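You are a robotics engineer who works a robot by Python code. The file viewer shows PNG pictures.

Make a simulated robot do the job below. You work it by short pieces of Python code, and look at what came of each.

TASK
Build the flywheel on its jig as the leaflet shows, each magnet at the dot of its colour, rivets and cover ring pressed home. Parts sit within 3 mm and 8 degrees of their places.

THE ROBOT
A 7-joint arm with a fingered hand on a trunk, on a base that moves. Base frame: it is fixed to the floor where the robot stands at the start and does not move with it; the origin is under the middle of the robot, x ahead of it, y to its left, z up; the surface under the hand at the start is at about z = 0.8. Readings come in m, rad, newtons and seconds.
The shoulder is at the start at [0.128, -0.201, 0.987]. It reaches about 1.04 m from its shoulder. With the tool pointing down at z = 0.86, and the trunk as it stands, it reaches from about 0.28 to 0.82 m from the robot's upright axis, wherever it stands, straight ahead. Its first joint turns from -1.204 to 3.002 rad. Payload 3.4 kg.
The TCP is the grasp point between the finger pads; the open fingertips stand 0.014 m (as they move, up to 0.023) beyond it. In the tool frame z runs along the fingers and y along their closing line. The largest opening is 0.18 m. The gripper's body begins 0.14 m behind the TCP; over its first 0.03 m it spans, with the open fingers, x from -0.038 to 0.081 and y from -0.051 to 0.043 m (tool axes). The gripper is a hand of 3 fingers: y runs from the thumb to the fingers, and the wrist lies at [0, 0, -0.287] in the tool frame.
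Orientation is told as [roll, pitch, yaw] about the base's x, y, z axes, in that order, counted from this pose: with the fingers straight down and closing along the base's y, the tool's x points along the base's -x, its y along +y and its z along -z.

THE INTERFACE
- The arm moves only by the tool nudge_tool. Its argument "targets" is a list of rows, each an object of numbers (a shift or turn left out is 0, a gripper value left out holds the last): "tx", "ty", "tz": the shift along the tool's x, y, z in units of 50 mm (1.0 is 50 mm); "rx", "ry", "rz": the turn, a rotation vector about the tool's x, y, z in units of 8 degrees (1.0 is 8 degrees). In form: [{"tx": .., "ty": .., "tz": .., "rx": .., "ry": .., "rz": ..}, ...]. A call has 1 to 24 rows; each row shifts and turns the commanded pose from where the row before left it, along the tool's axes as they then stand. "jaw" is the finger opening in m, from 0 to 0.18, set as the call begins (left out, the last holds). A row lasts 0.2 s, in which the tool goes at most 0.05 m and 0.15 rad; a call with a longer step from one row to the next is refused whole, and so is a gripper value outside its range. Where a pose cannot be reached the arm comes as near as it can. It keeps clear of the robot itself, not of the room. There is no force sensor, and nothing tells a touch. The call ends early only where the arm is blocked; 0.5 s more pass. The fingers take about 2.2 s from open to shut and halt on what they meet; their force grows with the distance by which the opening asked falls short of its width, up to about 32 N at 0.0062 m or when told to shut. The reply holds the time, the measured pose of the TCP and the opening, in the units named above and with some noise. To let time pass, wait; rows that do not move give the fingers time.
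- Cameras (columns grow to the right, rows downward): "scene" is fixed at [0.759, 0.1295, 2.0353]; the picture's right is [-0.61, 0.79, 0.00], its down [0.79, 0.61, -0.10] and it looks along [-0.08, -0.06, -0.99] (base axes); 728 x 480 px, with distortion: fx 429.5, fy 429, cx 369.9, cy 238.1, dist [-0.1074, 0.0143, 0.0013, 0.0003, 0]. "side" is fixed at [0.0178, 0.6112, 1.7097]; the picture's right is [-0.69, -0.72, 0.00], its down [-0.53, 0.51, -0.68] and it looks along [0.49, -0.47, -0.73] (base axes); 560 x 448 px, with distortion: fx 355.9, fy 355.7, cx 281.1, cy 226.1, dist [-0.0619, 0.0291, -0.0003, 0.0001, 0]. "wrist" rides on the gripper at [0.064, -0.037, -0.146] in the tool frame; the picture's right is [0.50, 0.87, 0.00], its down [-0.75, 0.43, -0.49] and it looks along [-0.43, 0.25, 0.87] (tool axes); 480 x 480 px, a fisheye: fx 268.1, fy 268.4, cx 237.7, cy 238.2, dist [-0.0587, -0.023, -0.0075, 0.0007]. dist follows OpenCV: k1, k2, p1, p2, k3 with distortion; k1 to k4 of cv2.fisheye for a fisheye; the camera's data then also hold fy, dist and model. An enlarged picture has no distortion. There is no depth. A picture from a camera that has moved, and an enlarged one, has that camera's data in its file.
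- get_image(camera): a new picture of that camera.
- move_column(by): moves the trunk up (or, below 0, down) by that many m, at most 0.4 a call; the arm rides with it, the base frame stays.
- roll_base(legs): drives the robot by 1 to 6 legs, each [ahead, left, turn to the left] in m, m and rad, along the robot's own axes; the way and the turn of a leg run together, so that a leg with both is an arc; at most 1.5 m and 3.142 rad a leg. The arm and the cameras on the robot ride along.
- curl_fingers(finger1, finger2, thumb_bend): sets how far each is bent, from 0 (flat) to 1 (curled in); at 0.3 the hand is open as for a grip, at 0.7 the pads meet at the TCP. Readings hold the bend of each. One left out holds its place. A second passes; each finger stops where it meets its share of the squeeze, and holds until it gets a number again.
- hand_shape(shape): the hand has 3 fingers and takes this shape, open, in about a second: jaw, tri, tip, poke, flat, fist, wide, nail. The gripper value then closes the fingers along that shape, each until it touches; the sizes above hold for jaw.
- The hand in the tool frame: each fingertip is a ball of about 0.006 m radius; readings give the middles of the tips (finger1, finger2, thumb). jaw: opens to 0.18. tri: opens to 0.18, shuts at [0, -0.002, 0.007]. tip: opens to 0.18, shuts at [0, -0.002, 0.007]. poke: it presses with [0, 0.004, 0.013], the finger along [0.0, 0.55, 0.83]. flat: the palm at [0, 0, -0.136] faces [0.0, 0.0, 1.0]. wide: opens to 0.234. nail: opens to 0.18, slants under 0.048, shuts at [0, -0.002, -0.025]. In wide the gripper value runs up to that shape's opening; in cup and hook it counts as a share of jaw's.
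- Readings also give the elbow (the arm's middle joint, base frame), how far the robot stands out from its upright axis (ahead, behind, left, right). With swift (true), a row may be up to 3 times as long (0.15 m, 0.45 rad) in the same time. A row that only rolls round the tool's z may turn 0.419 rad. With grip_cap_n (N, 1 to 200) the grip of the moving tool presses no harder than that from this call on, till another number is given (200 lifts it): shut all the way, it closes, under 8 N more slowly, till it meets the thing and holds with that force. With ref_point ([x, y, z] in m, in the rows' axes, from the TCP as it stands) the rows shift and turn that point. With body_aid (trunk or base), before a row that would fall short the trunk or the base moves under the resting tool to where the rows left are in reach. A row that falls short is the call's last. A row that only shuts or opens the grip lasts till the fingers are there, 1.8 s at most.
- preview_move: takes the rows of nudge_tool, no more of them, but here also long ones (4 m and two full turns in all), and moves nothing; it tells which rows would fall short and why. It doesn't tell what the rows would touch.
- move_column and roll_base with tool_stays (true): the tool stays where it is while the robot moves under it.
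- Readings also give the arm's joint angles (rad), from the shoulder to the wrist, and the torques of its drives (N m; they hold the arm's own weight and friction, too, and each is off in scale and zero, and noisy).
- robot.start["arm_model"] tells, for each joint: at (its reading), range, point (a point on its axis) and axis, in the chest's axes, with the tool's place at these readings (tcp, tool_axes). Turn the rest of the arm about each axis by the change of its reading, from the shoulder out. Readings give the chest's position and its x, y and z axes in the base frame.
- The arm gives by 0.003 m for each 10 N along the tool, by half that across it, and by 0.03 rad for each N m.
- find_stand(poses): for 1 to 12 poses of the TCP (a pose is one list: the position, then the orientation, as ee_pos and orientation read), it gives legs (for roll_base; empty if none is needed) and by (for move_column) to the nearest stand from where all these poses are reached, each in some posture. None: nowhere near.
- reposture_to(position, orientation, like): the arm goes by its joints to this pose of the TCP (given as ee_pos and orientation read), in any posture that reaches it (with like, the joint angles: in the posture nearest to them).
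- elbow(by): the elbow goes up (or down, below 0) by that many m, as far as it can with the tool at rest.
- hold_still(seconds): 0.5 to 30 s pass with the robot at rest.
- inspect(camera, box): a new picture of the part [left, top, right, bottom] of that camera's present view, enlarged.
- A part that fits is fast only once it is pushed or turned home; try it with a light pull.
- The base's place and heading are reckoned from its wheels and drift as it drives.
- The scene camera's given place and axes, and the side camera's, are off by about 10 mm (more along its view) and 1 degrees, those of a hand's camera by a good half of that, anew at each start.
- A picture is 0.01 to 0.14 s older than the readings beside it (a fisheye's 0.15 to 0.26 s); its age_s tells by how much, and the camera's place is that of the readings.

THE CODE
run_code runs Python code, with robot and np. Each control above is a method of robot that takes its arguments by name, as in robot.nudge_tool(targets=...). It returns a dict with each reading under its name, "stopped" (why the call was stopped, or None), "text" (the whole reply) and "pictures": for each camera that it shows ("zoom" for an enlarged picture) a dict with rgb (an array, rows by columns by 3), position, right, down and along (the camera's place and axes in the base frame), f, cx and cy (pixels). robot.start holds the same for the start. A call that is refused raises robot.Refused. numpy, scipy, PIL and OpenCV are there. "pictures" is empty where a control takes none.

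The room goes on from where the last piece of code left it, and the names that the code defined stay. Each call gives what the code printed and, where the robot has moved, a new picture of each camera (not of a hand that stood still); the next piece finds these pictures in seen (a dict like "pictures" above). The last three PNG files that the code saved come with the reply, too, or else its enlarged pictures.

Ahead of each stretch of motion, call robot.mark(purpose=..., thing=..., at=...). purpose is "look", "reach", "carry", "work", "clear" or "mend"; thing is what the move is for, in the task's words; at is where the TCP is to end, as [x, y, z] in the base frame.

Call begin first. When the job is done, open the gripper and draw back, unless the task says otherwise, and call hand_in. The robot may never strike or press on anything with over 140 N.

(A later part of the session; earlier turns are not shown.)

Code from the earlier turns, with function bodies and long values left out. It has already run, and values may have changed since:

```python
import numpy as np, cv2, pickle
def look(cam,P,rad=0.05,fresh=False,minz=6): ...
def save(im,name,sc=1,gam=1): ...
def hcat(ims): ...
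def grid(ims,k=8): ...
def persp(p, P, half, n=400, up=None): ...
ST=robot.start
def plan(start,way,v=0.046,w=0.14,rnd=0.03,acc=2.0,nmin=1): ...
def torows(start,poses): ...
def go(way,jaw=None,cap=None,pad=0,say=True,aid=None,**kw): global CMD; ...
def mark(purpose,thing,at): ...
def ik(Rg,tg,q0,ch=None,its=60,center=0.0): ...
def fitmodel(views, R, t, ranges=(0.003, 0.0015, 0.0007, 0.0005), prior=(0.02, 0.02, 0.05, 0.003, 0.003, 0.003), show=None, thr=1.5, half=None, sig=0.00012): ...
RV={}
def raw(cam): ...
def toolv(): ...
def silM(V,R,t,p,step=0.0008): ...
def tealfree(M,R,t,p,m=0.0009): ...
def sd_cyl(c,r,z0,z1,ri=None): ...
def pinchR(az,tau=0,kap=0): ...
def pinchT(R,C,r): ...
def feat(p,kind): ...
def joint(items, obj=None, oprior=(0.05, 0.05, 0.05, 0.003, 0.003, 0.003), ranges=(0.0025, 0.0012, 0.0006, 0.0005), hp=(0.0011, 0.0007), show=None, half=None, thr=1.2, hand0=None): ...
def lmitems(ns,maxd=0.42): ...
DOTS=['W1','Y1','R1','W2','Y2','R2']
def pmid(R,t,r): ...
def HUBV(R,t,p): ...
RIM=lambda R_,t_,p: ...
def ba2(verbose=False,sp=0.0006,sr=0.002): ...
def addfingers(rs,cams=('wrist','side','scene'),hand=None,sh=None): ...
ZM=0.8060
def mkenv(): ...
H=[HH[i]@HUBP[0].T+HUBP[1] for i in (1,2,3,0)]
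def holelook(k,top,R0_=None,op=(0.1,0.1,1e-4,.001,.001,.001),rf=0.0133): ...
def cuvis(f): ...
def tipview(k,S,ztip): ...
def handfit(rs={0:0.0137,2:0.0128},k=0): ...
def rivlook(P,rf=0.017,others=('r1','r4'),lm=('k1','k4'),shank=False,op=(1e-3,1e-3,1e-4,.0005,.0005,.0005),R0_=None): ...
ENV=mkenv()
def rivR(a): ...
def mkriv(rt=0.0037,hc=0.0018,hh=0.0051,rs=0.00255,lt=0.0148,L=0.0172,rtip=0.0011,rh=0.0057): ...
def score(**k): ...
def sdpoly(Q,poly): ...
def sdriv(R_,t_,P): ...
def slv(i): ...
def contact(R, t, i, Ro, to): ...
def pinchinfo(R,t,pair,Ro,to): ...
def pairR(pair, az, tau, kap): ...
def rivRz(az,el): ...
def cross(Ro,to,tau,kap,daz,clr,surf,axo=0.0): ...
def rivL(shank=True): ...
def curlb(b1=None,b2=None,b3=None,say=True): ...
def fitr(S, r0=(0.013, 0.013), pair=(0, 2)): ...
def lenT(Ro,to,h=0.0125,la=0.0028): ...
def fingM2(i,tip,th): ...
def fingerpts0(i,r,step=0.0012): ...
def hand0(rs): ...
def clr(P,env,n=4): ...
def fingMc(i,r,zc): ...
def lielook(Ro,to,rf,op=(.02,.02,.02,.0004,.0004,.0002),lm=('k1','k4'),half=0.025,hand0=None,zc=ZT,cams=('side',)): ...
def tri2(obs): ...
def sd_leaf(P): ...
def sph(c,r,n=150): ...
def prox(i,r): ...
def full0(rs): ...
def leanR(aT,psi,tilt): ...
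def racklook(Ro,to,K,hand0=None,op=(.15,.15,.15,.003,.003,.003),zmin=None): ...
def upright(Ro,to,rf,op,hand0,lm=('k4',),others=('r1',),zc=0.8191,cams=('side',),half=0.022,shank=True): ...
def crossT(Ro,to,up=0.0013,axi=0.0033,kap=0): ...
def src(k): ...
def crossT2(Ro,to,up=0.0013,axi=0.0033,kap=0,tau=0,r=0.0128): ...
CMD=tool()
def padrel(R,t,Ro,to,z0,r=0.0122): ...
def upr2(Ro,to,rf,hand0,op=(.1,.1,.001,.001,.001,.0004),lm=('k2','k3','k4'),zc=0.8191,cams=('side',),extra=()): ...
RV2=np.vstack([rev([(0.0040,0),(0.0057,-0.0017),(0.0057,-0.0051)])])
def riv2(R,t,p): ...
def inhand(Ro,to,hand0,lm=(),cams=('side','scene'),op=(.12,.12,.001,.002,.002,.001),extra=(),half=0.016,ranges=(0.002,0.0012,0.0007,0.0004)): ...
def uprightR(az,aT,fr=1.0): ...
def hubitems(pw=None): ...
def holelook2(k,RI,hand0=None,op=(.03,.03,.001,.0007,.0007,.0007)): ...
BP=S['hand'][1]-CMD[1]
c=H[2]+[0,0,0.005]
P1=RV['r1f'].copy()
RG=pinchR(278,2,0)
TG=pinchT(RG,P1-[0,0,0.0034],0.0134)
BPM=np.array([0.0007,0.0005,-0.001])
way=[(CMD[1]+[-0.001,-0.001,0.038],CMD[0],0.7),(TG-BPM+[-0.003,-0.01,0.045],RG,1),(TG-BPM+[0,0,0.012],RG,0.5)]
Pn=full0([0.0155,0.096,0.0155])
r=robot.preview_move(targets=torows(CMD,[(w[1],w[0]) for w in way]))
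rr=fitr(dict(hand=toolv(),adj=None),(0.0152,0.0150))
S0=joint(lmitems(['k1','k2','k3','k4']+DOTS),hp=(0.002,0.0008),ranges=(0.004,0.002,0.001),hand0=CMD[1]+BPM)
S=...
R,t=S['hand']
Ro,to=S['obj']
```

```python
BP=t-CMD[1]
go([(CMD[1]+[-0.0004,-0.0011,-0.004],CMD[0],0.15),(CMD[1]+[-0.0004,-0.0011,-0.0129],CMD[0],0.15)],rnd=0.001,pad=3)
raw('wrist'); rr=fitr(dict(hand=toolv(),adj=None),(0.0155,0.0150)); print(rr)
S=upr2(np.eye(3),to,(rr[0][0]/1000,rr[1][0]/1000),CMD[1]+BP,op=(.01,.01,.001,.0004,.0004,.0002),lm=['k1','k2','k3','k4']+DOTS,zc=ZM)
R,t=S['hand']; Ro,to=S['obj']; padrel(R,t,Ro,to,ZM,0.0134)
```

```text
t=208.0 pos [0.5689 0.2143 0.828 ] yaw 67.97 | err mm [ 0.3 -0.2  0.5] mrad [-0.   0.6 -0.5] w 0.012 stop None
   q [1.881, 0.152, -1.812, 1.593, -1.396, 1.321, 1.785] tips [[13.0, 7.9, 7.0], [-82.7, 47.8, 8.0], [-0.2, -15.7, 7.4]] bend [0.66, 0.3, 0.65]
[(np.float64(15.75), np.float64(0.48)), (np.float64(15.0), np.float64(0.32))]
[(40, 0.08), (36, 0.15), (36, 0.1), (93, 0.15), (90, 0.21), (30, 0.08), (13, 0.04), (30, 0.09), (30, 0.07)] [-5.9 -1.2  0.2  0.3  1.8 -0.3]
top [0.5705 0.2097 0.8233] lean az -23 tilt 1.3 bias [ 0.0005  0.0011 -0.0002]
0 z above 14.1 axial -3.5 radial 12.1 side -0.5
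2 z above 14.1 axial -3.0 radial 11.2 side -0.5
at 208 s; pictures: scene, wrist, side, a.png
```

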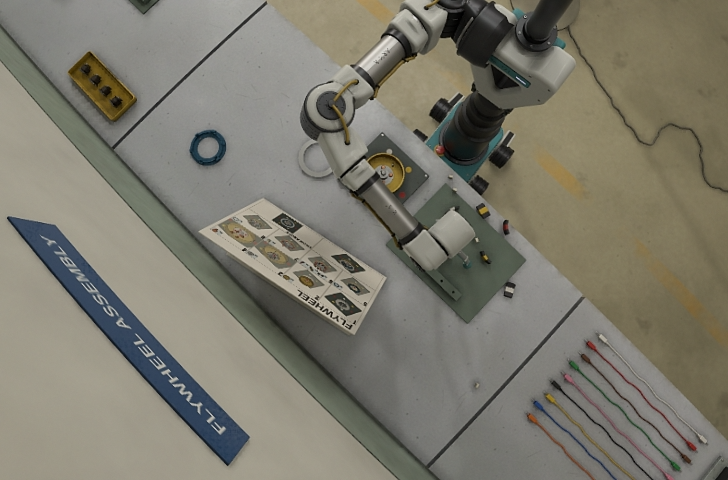

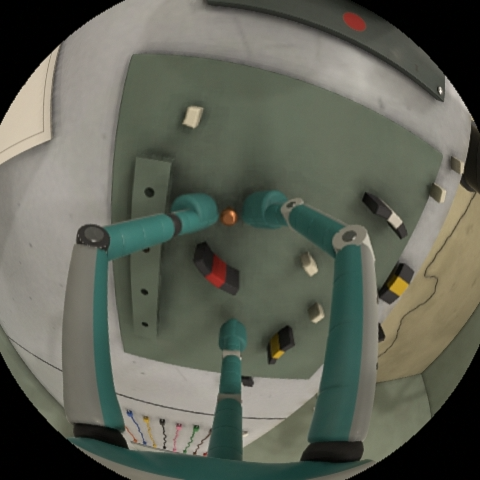

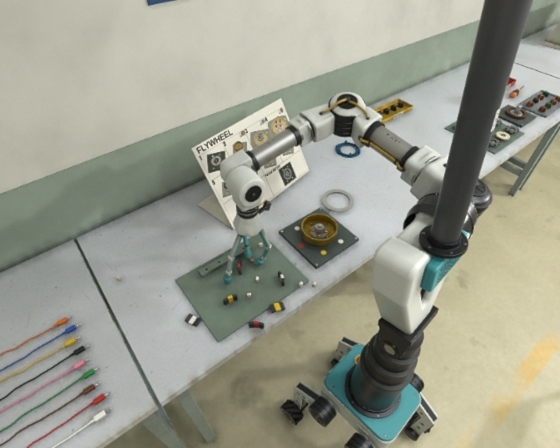

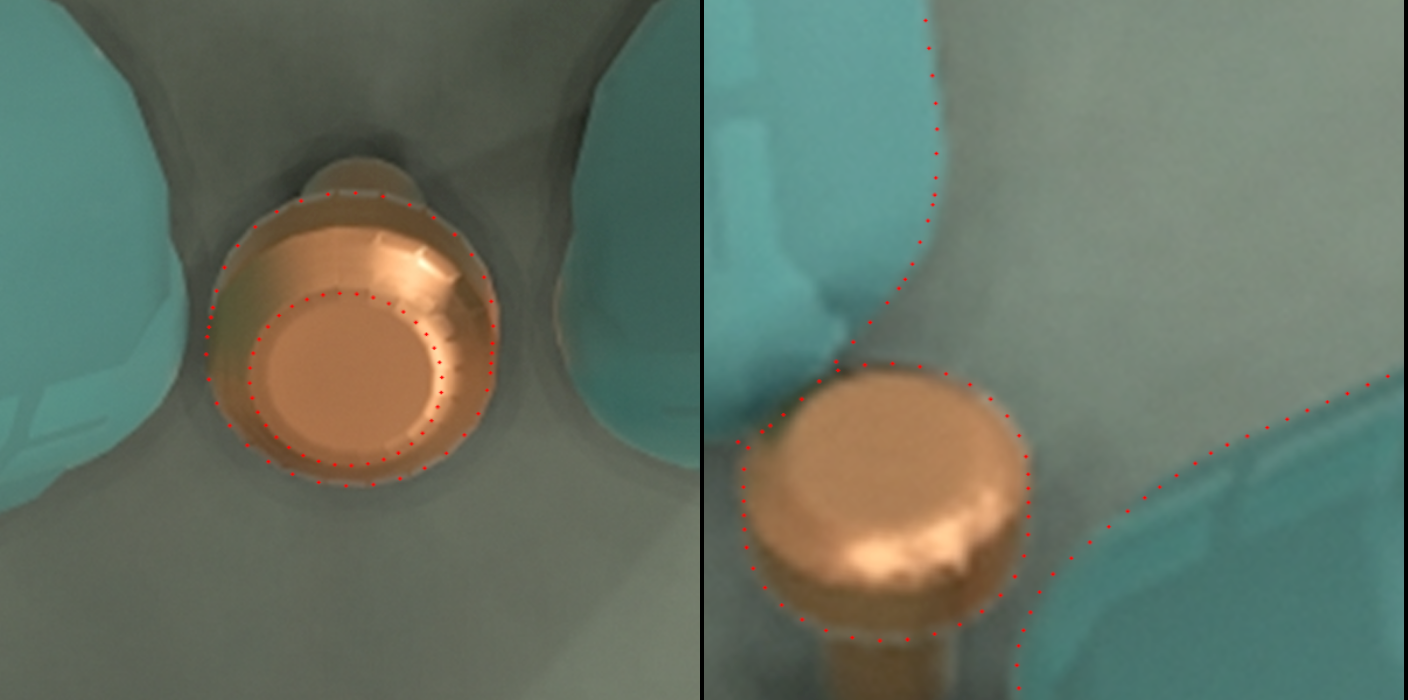

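```python
BP=t-CMD[1]
go([(CMD[1]+[0.0008,0.0009,0.0],CMD[0],0.1)],pad=3)
raw('wrist'); rr=fitr(dict(hand=toolv(),adj=None),(0.0157,0.0150)); print(rr)
S=upr2(np.eye(3),to,(rr[0][0]/1000,rr[1][0]/1000),CMD[1]+BP,op=(.01,.01,.001,.0004,.0004,.0002),lm=['k1','k2','k3','k4']+DOTS,zc=ZM)
R,t=S['hand']; Ro,to=S['obj']; padrel(R,t,Ro,to,ZM,0.0134)
```

```text
t=208.9 pos [0.5694 0.2163 0.8278] yaw 68.08 | err mm [-0.   0.9  0.3] mrad [-0.   0.6  1.5] w 0.012 stop None
   q [1.88, 0.148, -1.81, 1.588, -1.395, 1.323, 1.785] tips [[13.0, 7.9, 7.0], [-82.7, 47.8, 8.0], [-0.2, -15.7, 7.4]] bend [0.66, 0.3, 0.65]
[(np.float64(15.72), np.float64(0.46)), (np.float64(15.0), np.float64(0.32))]
[(40, 0.08), (36, 0.14), (38, 0.1), (96, 0.15), (94, 0.15), (30, 0.08), (11, 0.04), (30, 0.08), (30, 0.07)] [-5.6 -0.8 -0.7  0.6  1.3  0.2]
top [0.5705 0.2096 0.8233] lean az -26 tilt 1.2 bias [ 0.0003  0.0014 -0.0003]
0 z above 13.9 axial -3.6 radial 11.4 side 0.6
2 z above 13.9 axial -3.2 radial 11.8 side 0.6
at 209 s; pictures: scene, wrist, side, a.png
```

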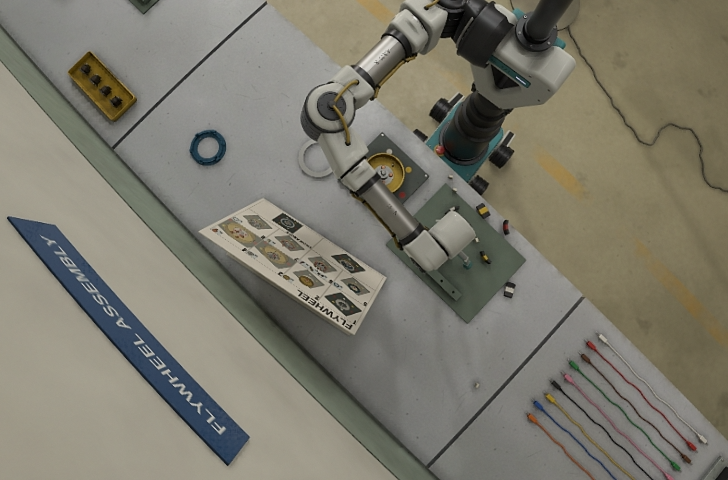

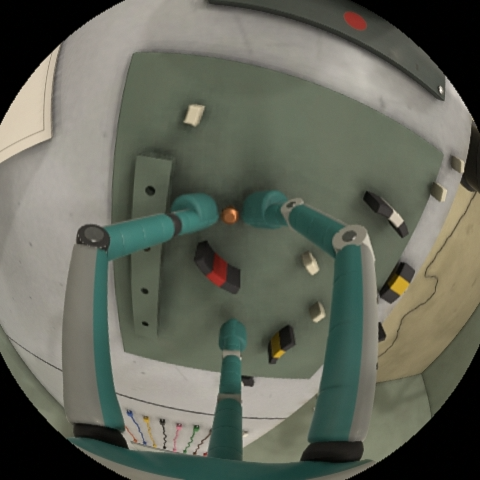

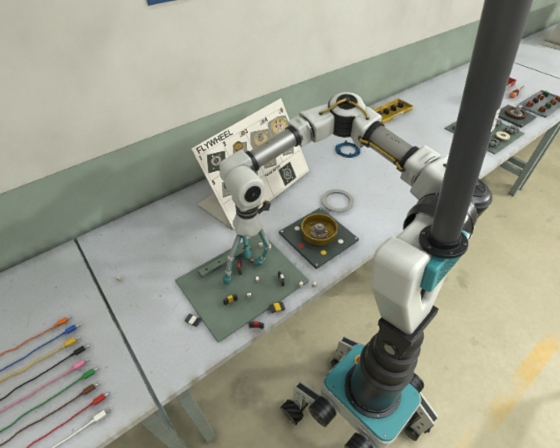

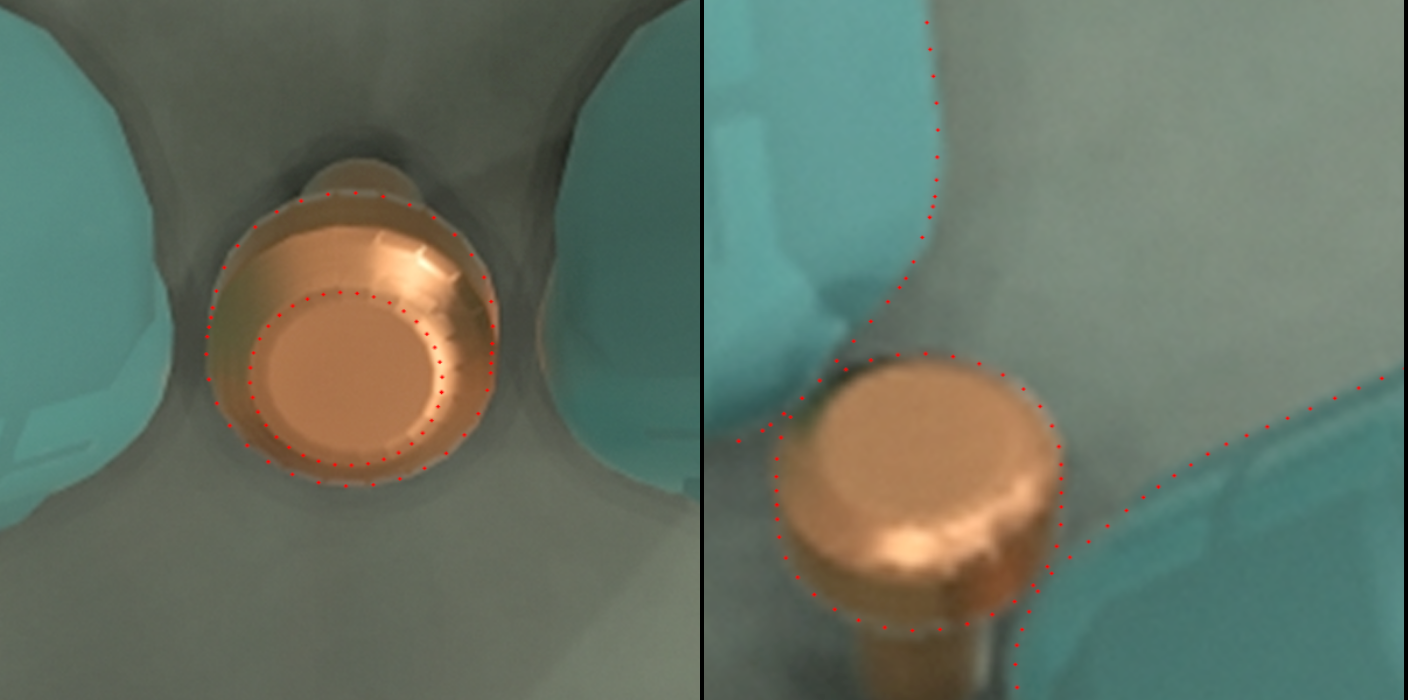

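```python
BP=t-CMD[1]
curlb(0.681,None,0.681)
raw('wrist'); R,t=toolv(); c=pmid(R,t,0.0134)
im1=[persp(look('wrist',c,0.018),c,0.017,490)['rgb'],persp(look('side',c,0.035),c-[0,0,0.004],0.02,490,up=[0,0,1])['rgb']]
mark('carry','rivet',H[3]+[0,0,0.02])
go([(CMD[1]+[0,0,0.012],CMD[0],0.2)],pad=3)
raw('wrist'); R,t=toolv(); c=pmid(R,t,0.0134)
im1+=[persp(look('wrist',c,0.018),c,0.017,490)['rgb'],persp(look('side',c,0.035),c-[0,0,0.004],0.02,490,up=[0,0,1])['rgb']]
save(hcat(im1),'b.png',gam=0.7)
th=CMD[1]+BP
S=inhand(rivRz(98,86),th+R@[0.0052,-0.003,0.004],th,lm=['k1','k2','k3','k4']+DOTS,cams=('side',),ranges=(0.003,0.002,0.0012,0.0007,0.0004)); RI=S['RI']
```

```text
t=210.0 pos [0.5695 0.2162 0.8281] yaw 68.08 | err mm [0.1 0.8 0.6] mrad [-0.   0.6  1.5] w 0.0049 stop None
   q [1.881, 0.148, -1.81, 1.588, -1.395, 1.323, 1.784] tips [[8.9, 6.1, 8.5], [-82.7, 47.8, 8.0], [0.3, -11.2, 8.3]] bend [0.68, 0.3, 0.69]
t=211.1 pos [0.5704 0.215  0.8386] yaw 68.08 | err mm [ 1.  -0.4 -0.9] mrad [ 1.8 -0.2  1.5] w 0.0049 stop None
   q [1.894, 0.152, -1.798, 1.588, -1.382, 1.337, 1.78] tips [[8.9, 6.1, 8.5], [-82.7, 47.8, 8.0], [0.3, -11.2, 8.3]] bend [0.68, 0.3, 0.68]
[(56, 0.08), (25, 0.05), (31, 0.06), (30, 0.09), (30, 0.07), (30, 0.09)] [-3.   0.5  0.1  0.3  2.  -0.9]
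top [0.5709 0.2113 0.8342] lean az 84 tilt 4.4 bias [ 0.0012  0.0015 -0.0017] in tool [-0.1016  0.0375 -0.9941] [ 0.0052 -0.0024  0.0034]
at 211 s; pictures: scene, wrist, side, b.png, a.png
```

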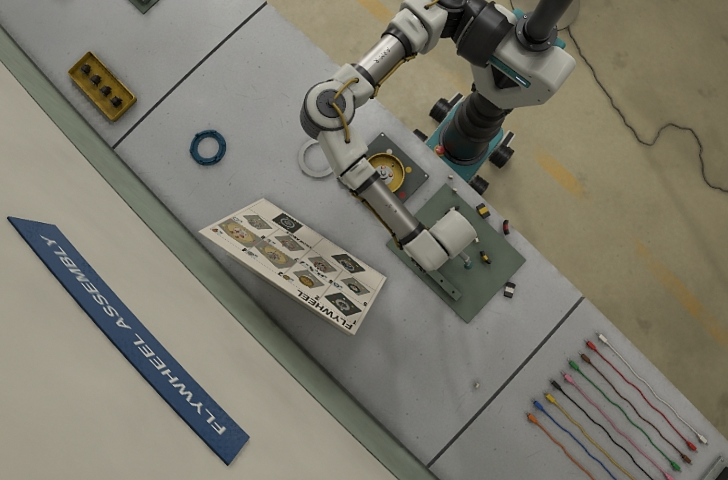

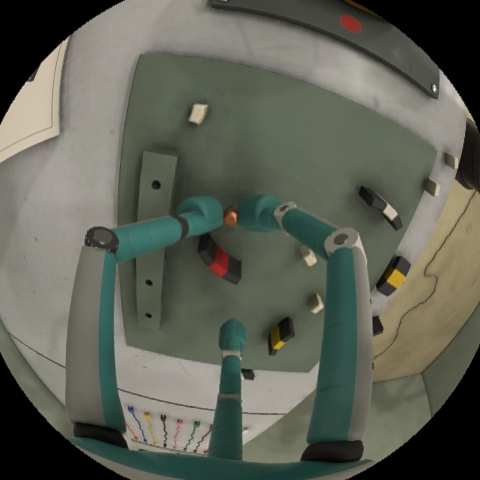

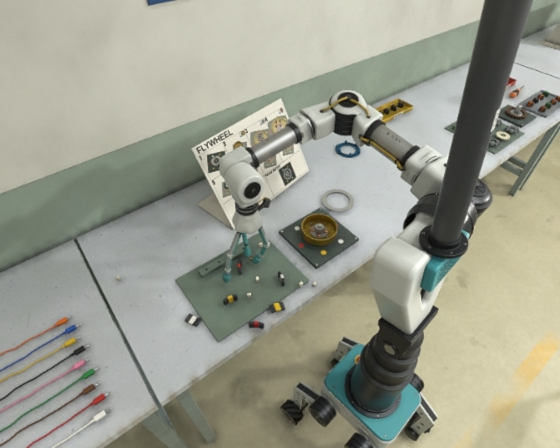

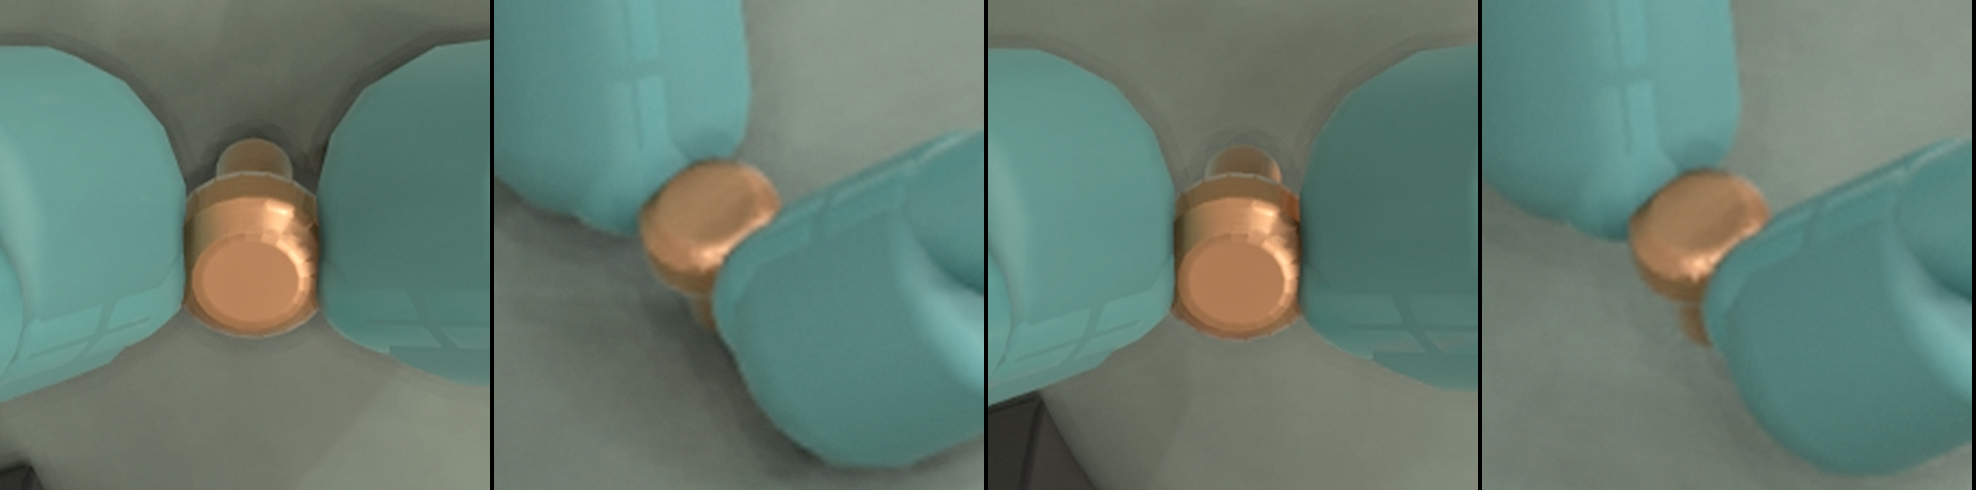

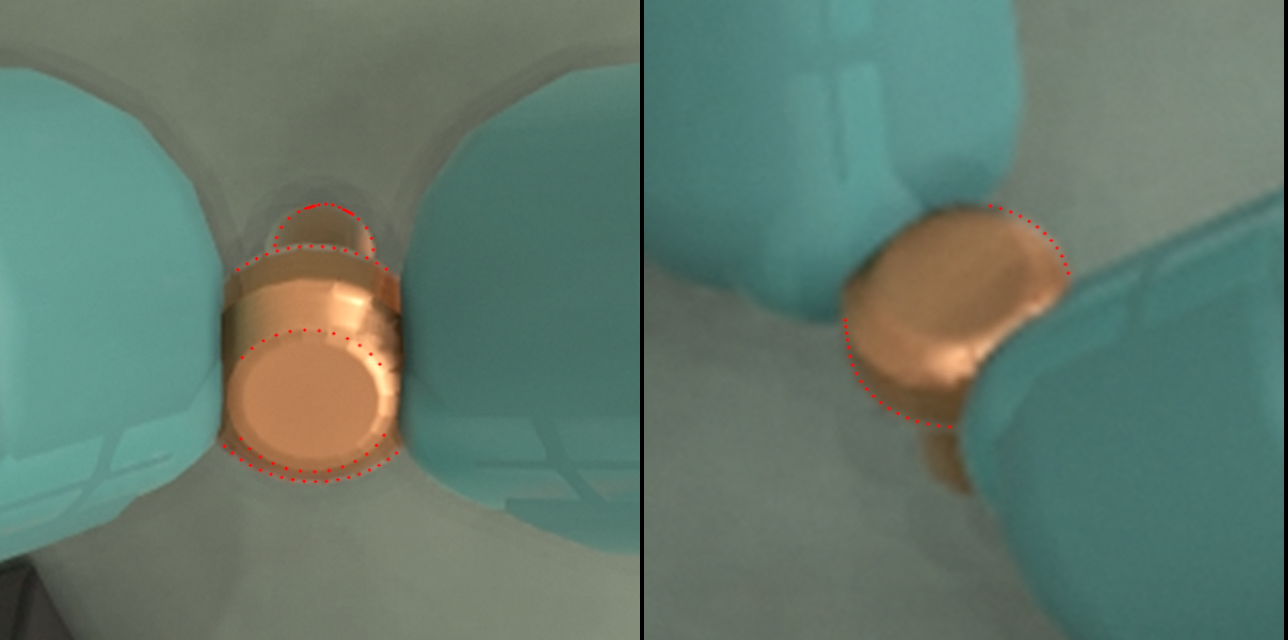

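```python
BPJ=np.array([0.0010,-0.0002,-0.0005]); aT=RI[0][:,2]; topT=RI[1]
ENV.pop('r1',None)
RG=uprightR(300,aT); TG=H[3]+[0,0,0.0172]-RG@topT
Pn=np.vstack([full0([0.0115,0.096,0.0114]),(np.vstack([RV2])@RI[0].T+RI[1])])
print(clr(full0([0.0155,0.096,0.0155])@RG.T+TG-[0,0,0.006],ENV,4))
way=[(CMD[1]+[-0.002,-0.010,0.035],CMD[0],0.7),(TG-BPJ+[0.008,0.025,0.042],RG,0.9),(TG-BPJ+[0,0,0.036],RG,0.5),(TG-BPJ+[0,0,0.011],RG,0.35)]
print(min((clr(Pn@Rk.T+tk+BPJ,ENV,1)[0],i) for i,(Rk,tk) in enumerate(plan(CMD,way,rnd=0.012)) if i>1))
r=robot.preview_move(targets=torows(CMD,[(w[1],w[0]) for w in way])); print(r['text'][:200]); assert 'every row' in r['text']
mark('carry','rivet',TG-[0,0,0.006])
go(way,rnd=0.012,pad=3)
S=holelook2(3,RI,CMD[1]+BPJ)
```

```text
[(1.1, 'flange'), (4.1, 'wall'), (4.6, 'pin0'), (5.1, 'floor')]
((2.5, 'boss'), 9)
every row is in reach
fingertips at the last pose, as now bent (base frame): [[0.504, -0.043, 0.855], [0.462, 0.048, 0.866], [0.521, -0.034, 0.856]]
t=213.8 pos [ 0.5108 -0.0373  0.8639] yaw 89.91 | err mm [ 0.4 -2.3  0.2] mrad [-3.7  6.3 -1.2] w 0.0047 stop None
   q [1.922, 0.908, -1.784, 2.112, -1.407, 1.395, 1.178] tips [[8.9, 6.1, 8.5], [-82.7, 47.8, 8.0], [0.3, -11.2, 8.3]] bend [0.68, 0.3, 0.68]
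[(50, 0.22), (25, 0.11), (32, 0.05), (40, 0.07), (30, 0.1), (30, 0.07), (30, 0.07), (54, 0.11), (30, 0.09)] [-0.6  1.3  0.4 -0.1  2.5  0.1]
top [ 0.5134 -0.0401  0.8588] lean az -59 tilt 1.8 bias [ 0.0004 -0.0001 -0.0003] in tool [-0.0689  0.0274 -0.9972] [ 0.0054 -0.0028  0.004 ]
tip-hole mm [-0.52  0.49 10.56]
at 214 s; pictures: scene, wrist, side, a.png
```

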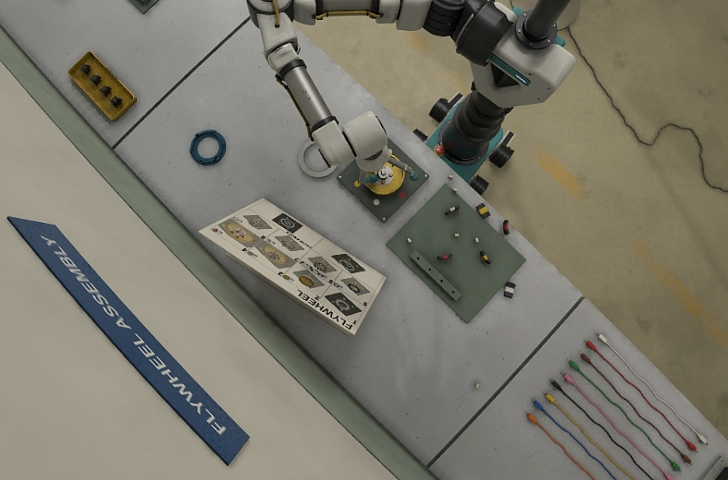

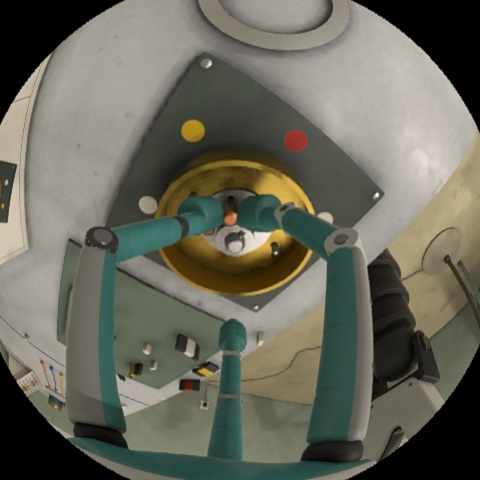

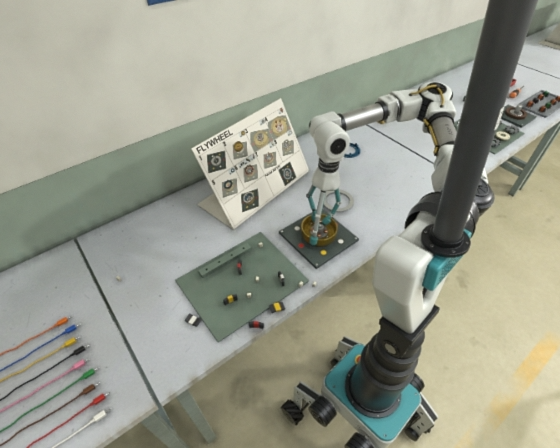

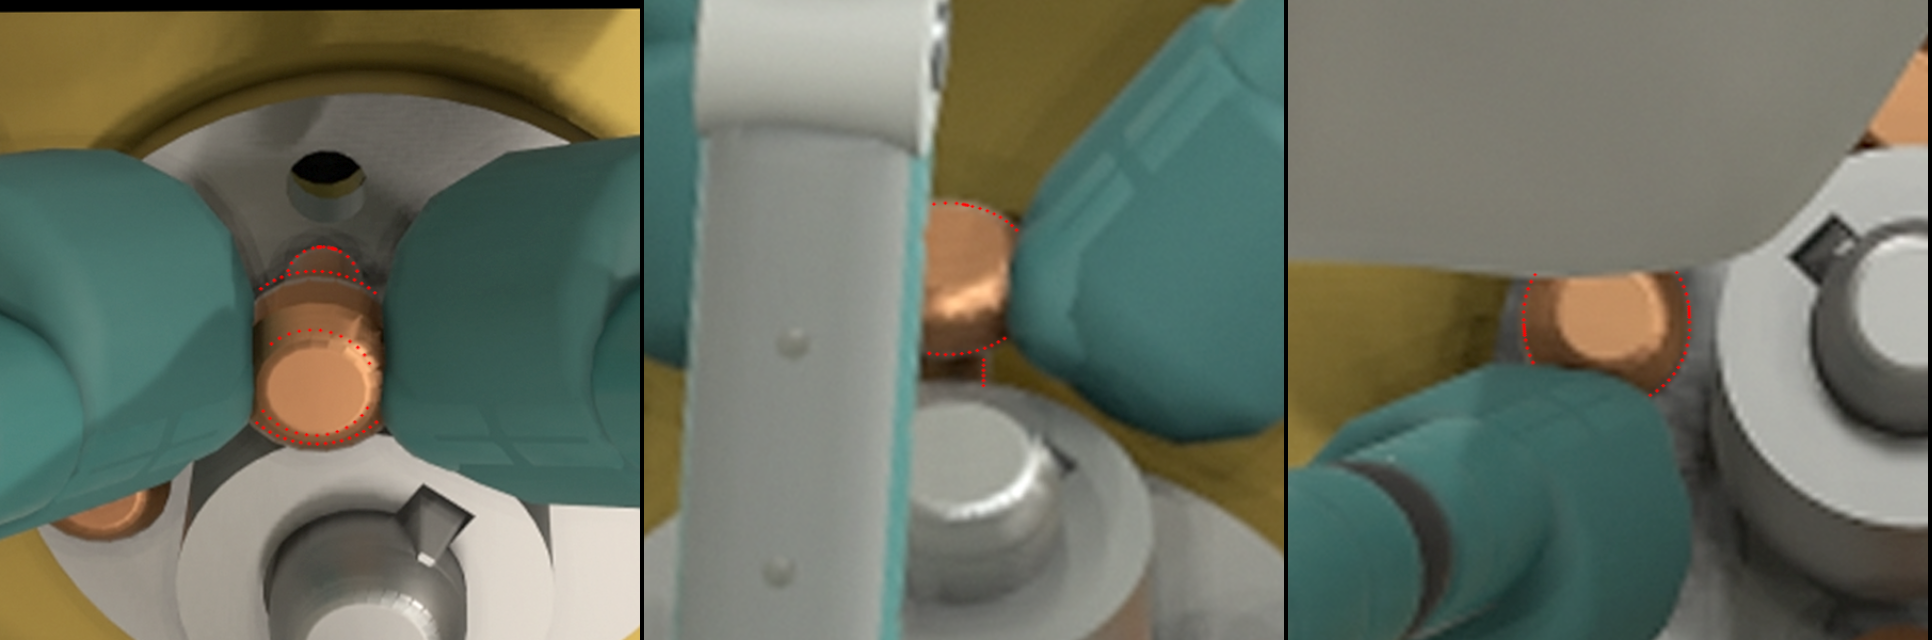

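```python
BP=S['hand'][1]-CMD[1]
go([(CMD[1]+[0.0003,-0.0003,-0.009],CMD[0],0.15)],pad=3)
S=holelook2(3,RI,CMD[1]+BP,op=(.015,.015,.001,.0005,.0005,.0005))
```

```text
t=214.9 pos [ 0.5113 -0.0359  0.8545] yaw 89.85 | err mm [ 0.6 -0.6 -0.2] mrad [-1.7  4.3 -2.4] w 0.0047 stop None
   q [1.906, 0.908, -1.791, 2.11, -1.424, 1.382, 1.178] tips [[8.9, 6.1, 8.5], [-82.7, 47.8, 8.0], [0.3, -11.2, 8.3]] bend [0.68, 0.3, 0.68]
[(55, 0.03), (25, 0.05), (13, 0.06), (38, 0.07), (30, 0.05), (30, 0.06), (53, 0.08), (20, 0.09)] [-0.7  0.8 -0.2  0.6  1.3 -0.5]
top [ 0.5136 -0.0397  0.8496] lean az -89 tilt 1.0 bias [ 0.0007  0.0004 -0.0009] in tool [-0.0803  0.043  -0.9958] [ 0.0052 -0.0025  0.0036]
tip-hole mm [0.02 0.64 1.39]
at 215 s; pictures: scene, wrist, side, a.png
```

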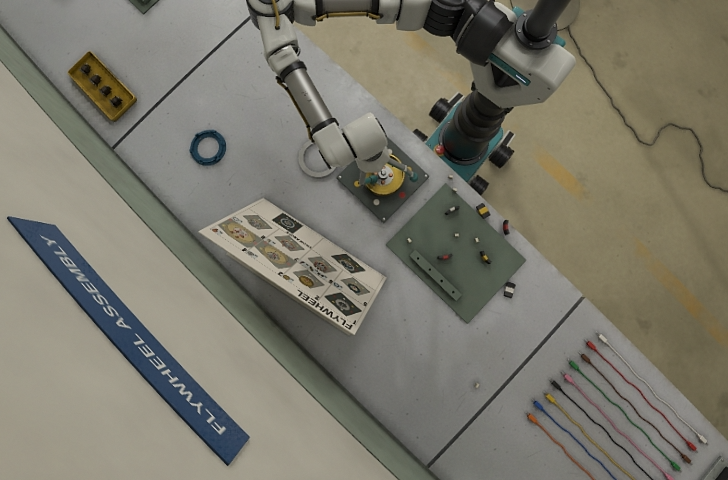

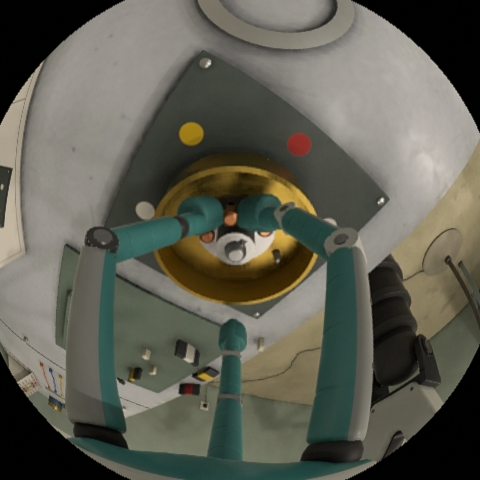

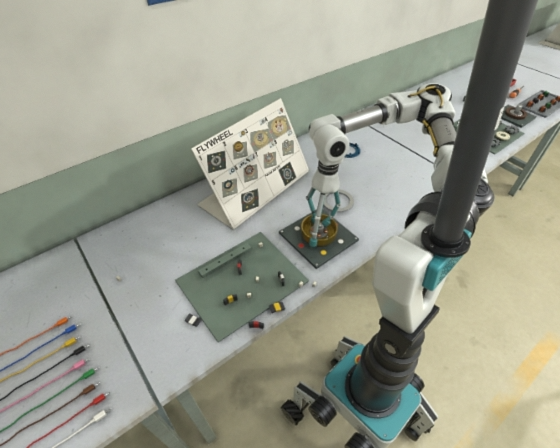

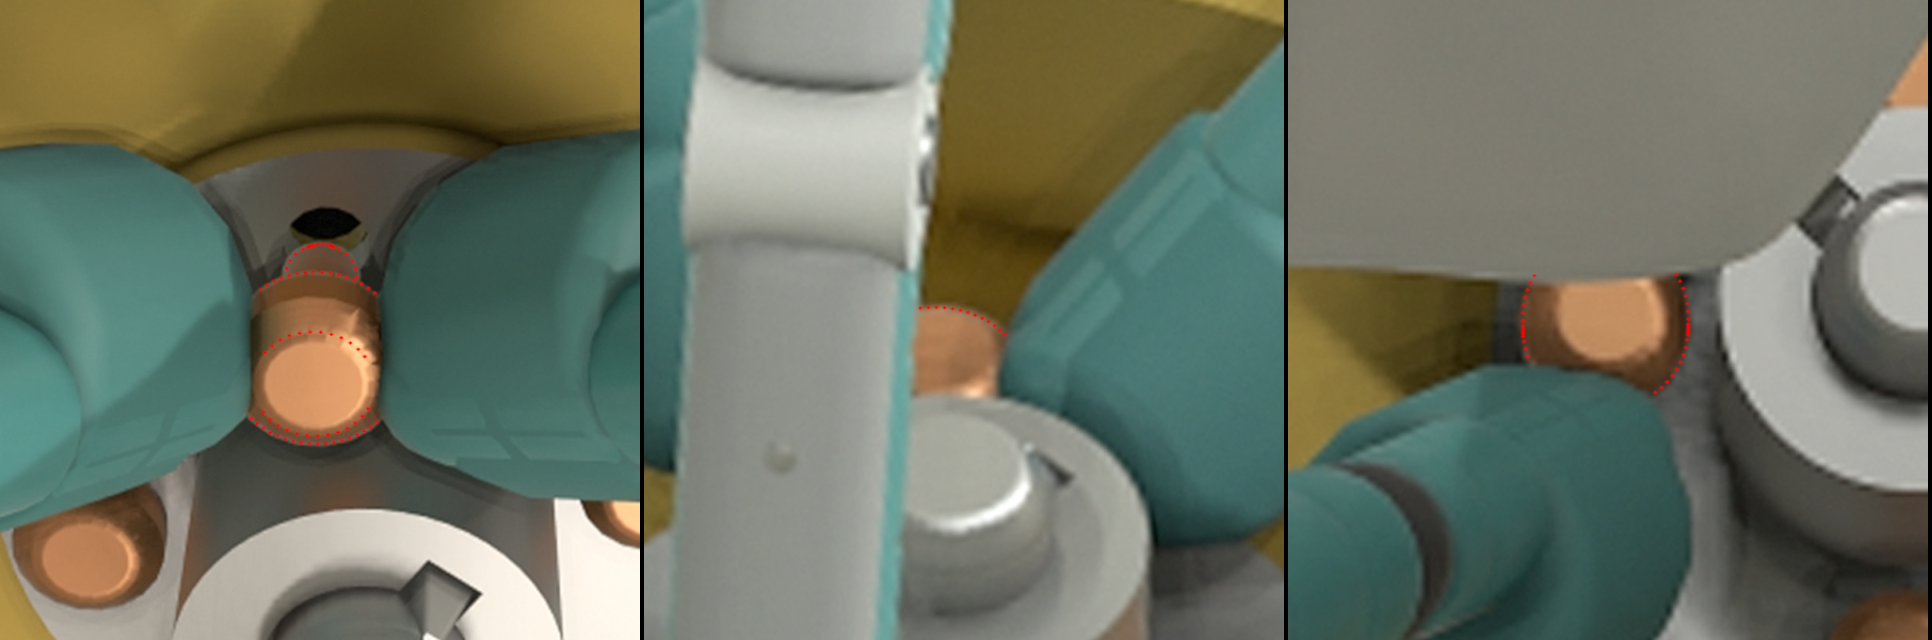

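```python
BP=S['hand'][1]-CMD[1]
go([(CMD[1]+[0.0,-0.0006,-0.0065],CMD[0],0.12)],pad=3)
raw('wrist'); c=H[3]+[0,0,0.008]
save(hcat([persp(look(k,c,0.025),c,0.02,650,up=[0,0,1] if k=='side' else None) for k in ('wrist','side','scene')]),'a.png',gam=0.75); print(ST['joint torques'])
```

```text
t=216.0 pos [ 0.5119 -0.0358  0.8491] yaw 89.85 | err mm [1.2 0.1 0.9] mrad [-1.7  4.3 -2.4] w 0.0047 stop None
   q [1.895, 0.908, -1.796, 2.112, -1.438, 1.374, 1.18] tips [[8.9, 6.1, 8.5], [-82.7, 47.8, 8.0], [0.3, -11.2, 8.3]] bend [0.68, 0.3, 0.68]
[17.38, -2.69, 8.93, -0.15, 0.86, 0.02, 0.09]
at 216 s; pictures: scene, wrist, side, a.png
```

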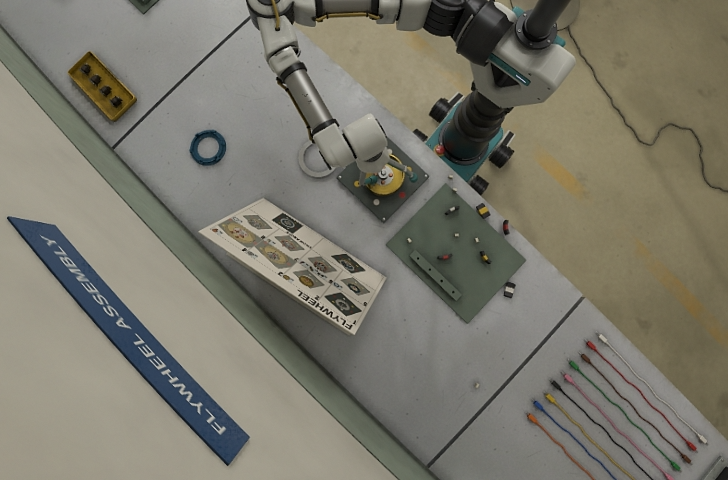

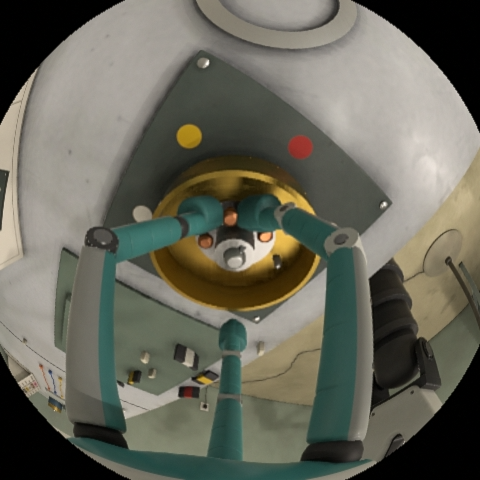

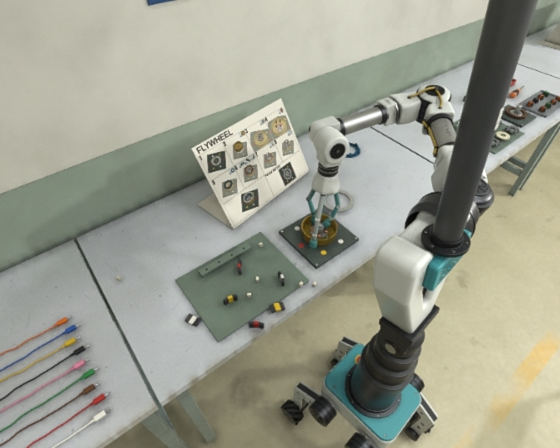

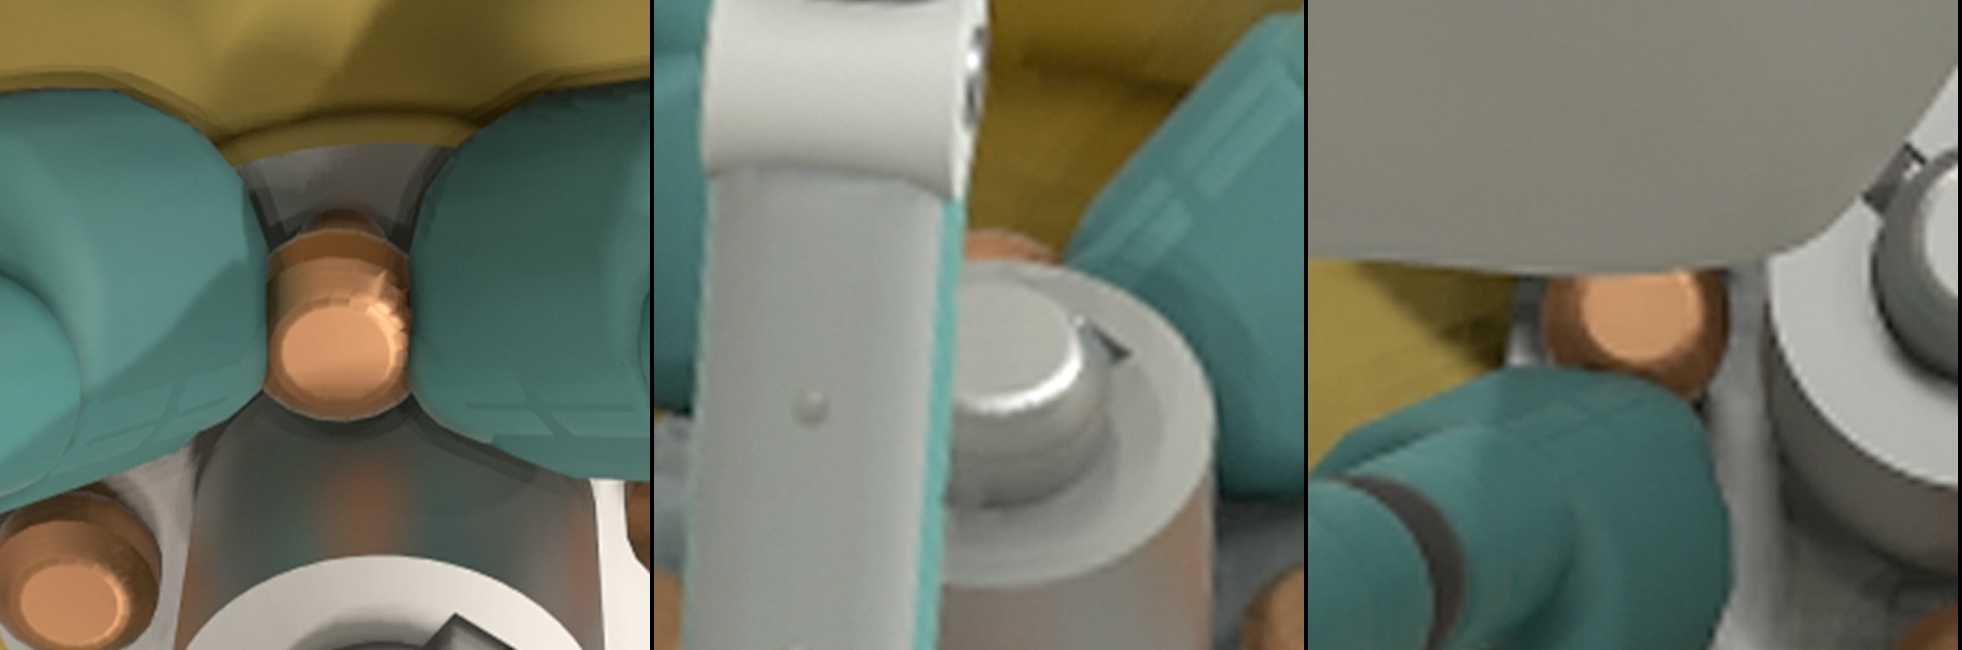

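```python
mark('clear','rivet',CMD[1]+BP+[0,0,0.03])
curlb(0.660,None,0.660)
raw('wrist'); c=H[3]+[0,0,0.005]
save(hcat([persp(look(k,c,0.025),c,0.02,650,up=[0,0,1] if k=='side' else None) for k in ('wrist','side','scene')]),'b.png',gam=0.75)
ENV['h3']=sd_cyl(H[3],0.0057,0.83,0.8365)
S0=joint(lmitems(DOTS)+hubitems(),hp=(0.002,0.0008),ranges=(0.003,0.002,0.001,0.0005),hand0=CMD[1]+BP); sh=[]
for k in range(4):
    pw=look('wrist',H[k],0.014); pw['adj']=S0['adj']; pd=look('side',H[k],0.014)
    HD=lambda R,t,p:tealfree(silM(RV2,R,t,p,0.0005)[0],R,t,p,0.0004)
    for nm,v in (('wrist',[(feat(pw,'cu'),cuvis(HD))]),('side',[(feat(pd,'cu'),cuvis(HD))])):
        try:
            a=fitmodel(v,np.eye(3),H[k]+[0,0,0.0055],ranges=(0.0015,0.0008,0.0004),prior=(1e-4,1e-4,1e-4,0.0002,0.0002,0.003),show=sh,half=0.011); print(k,nm,np.round((a[1]-H[k])*1000,2),round(a[3],2))
        except Exception as e: print(k,nm,'hidden')
save(grid([cv2.resize(s,(400,400)) for s in sh],4),'a.png',gam=0.8)
```

```text
t=216.9 pos [ 0.5118 -0.0357  0.8491] yaw 89.85 | err mm [1.1 0.2 0.9] mrad [-1.7  4.3 -2.4] w 0.0121 stop None
   q [1.895, 0.908, -1.796, 2.112, -1.438, 1.374, 1.18] tips [[12.8, 7.6, 7.5], [-82.7, 47.8, 8.0], [-0.4, -15.8, 8.4]] bend [0.66, 0.3, 0.66]
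0 wrist [0.54 0.11 5.23] 1.0
0 side [0.26 0.18 5.53] 0.85
1 wrist hidden
1 side [0.06 0.03 5.44] 0.8
2 wrist [0.28 0.2  5.59] 0.98
2 side [0.13 0.07 5.  ] 0.92
3 wrist [ 0.   -0.21  5.42] 0.83
3 side hidden
at 217 s; pictures: scene, wrist, side, b.png, a.png
```

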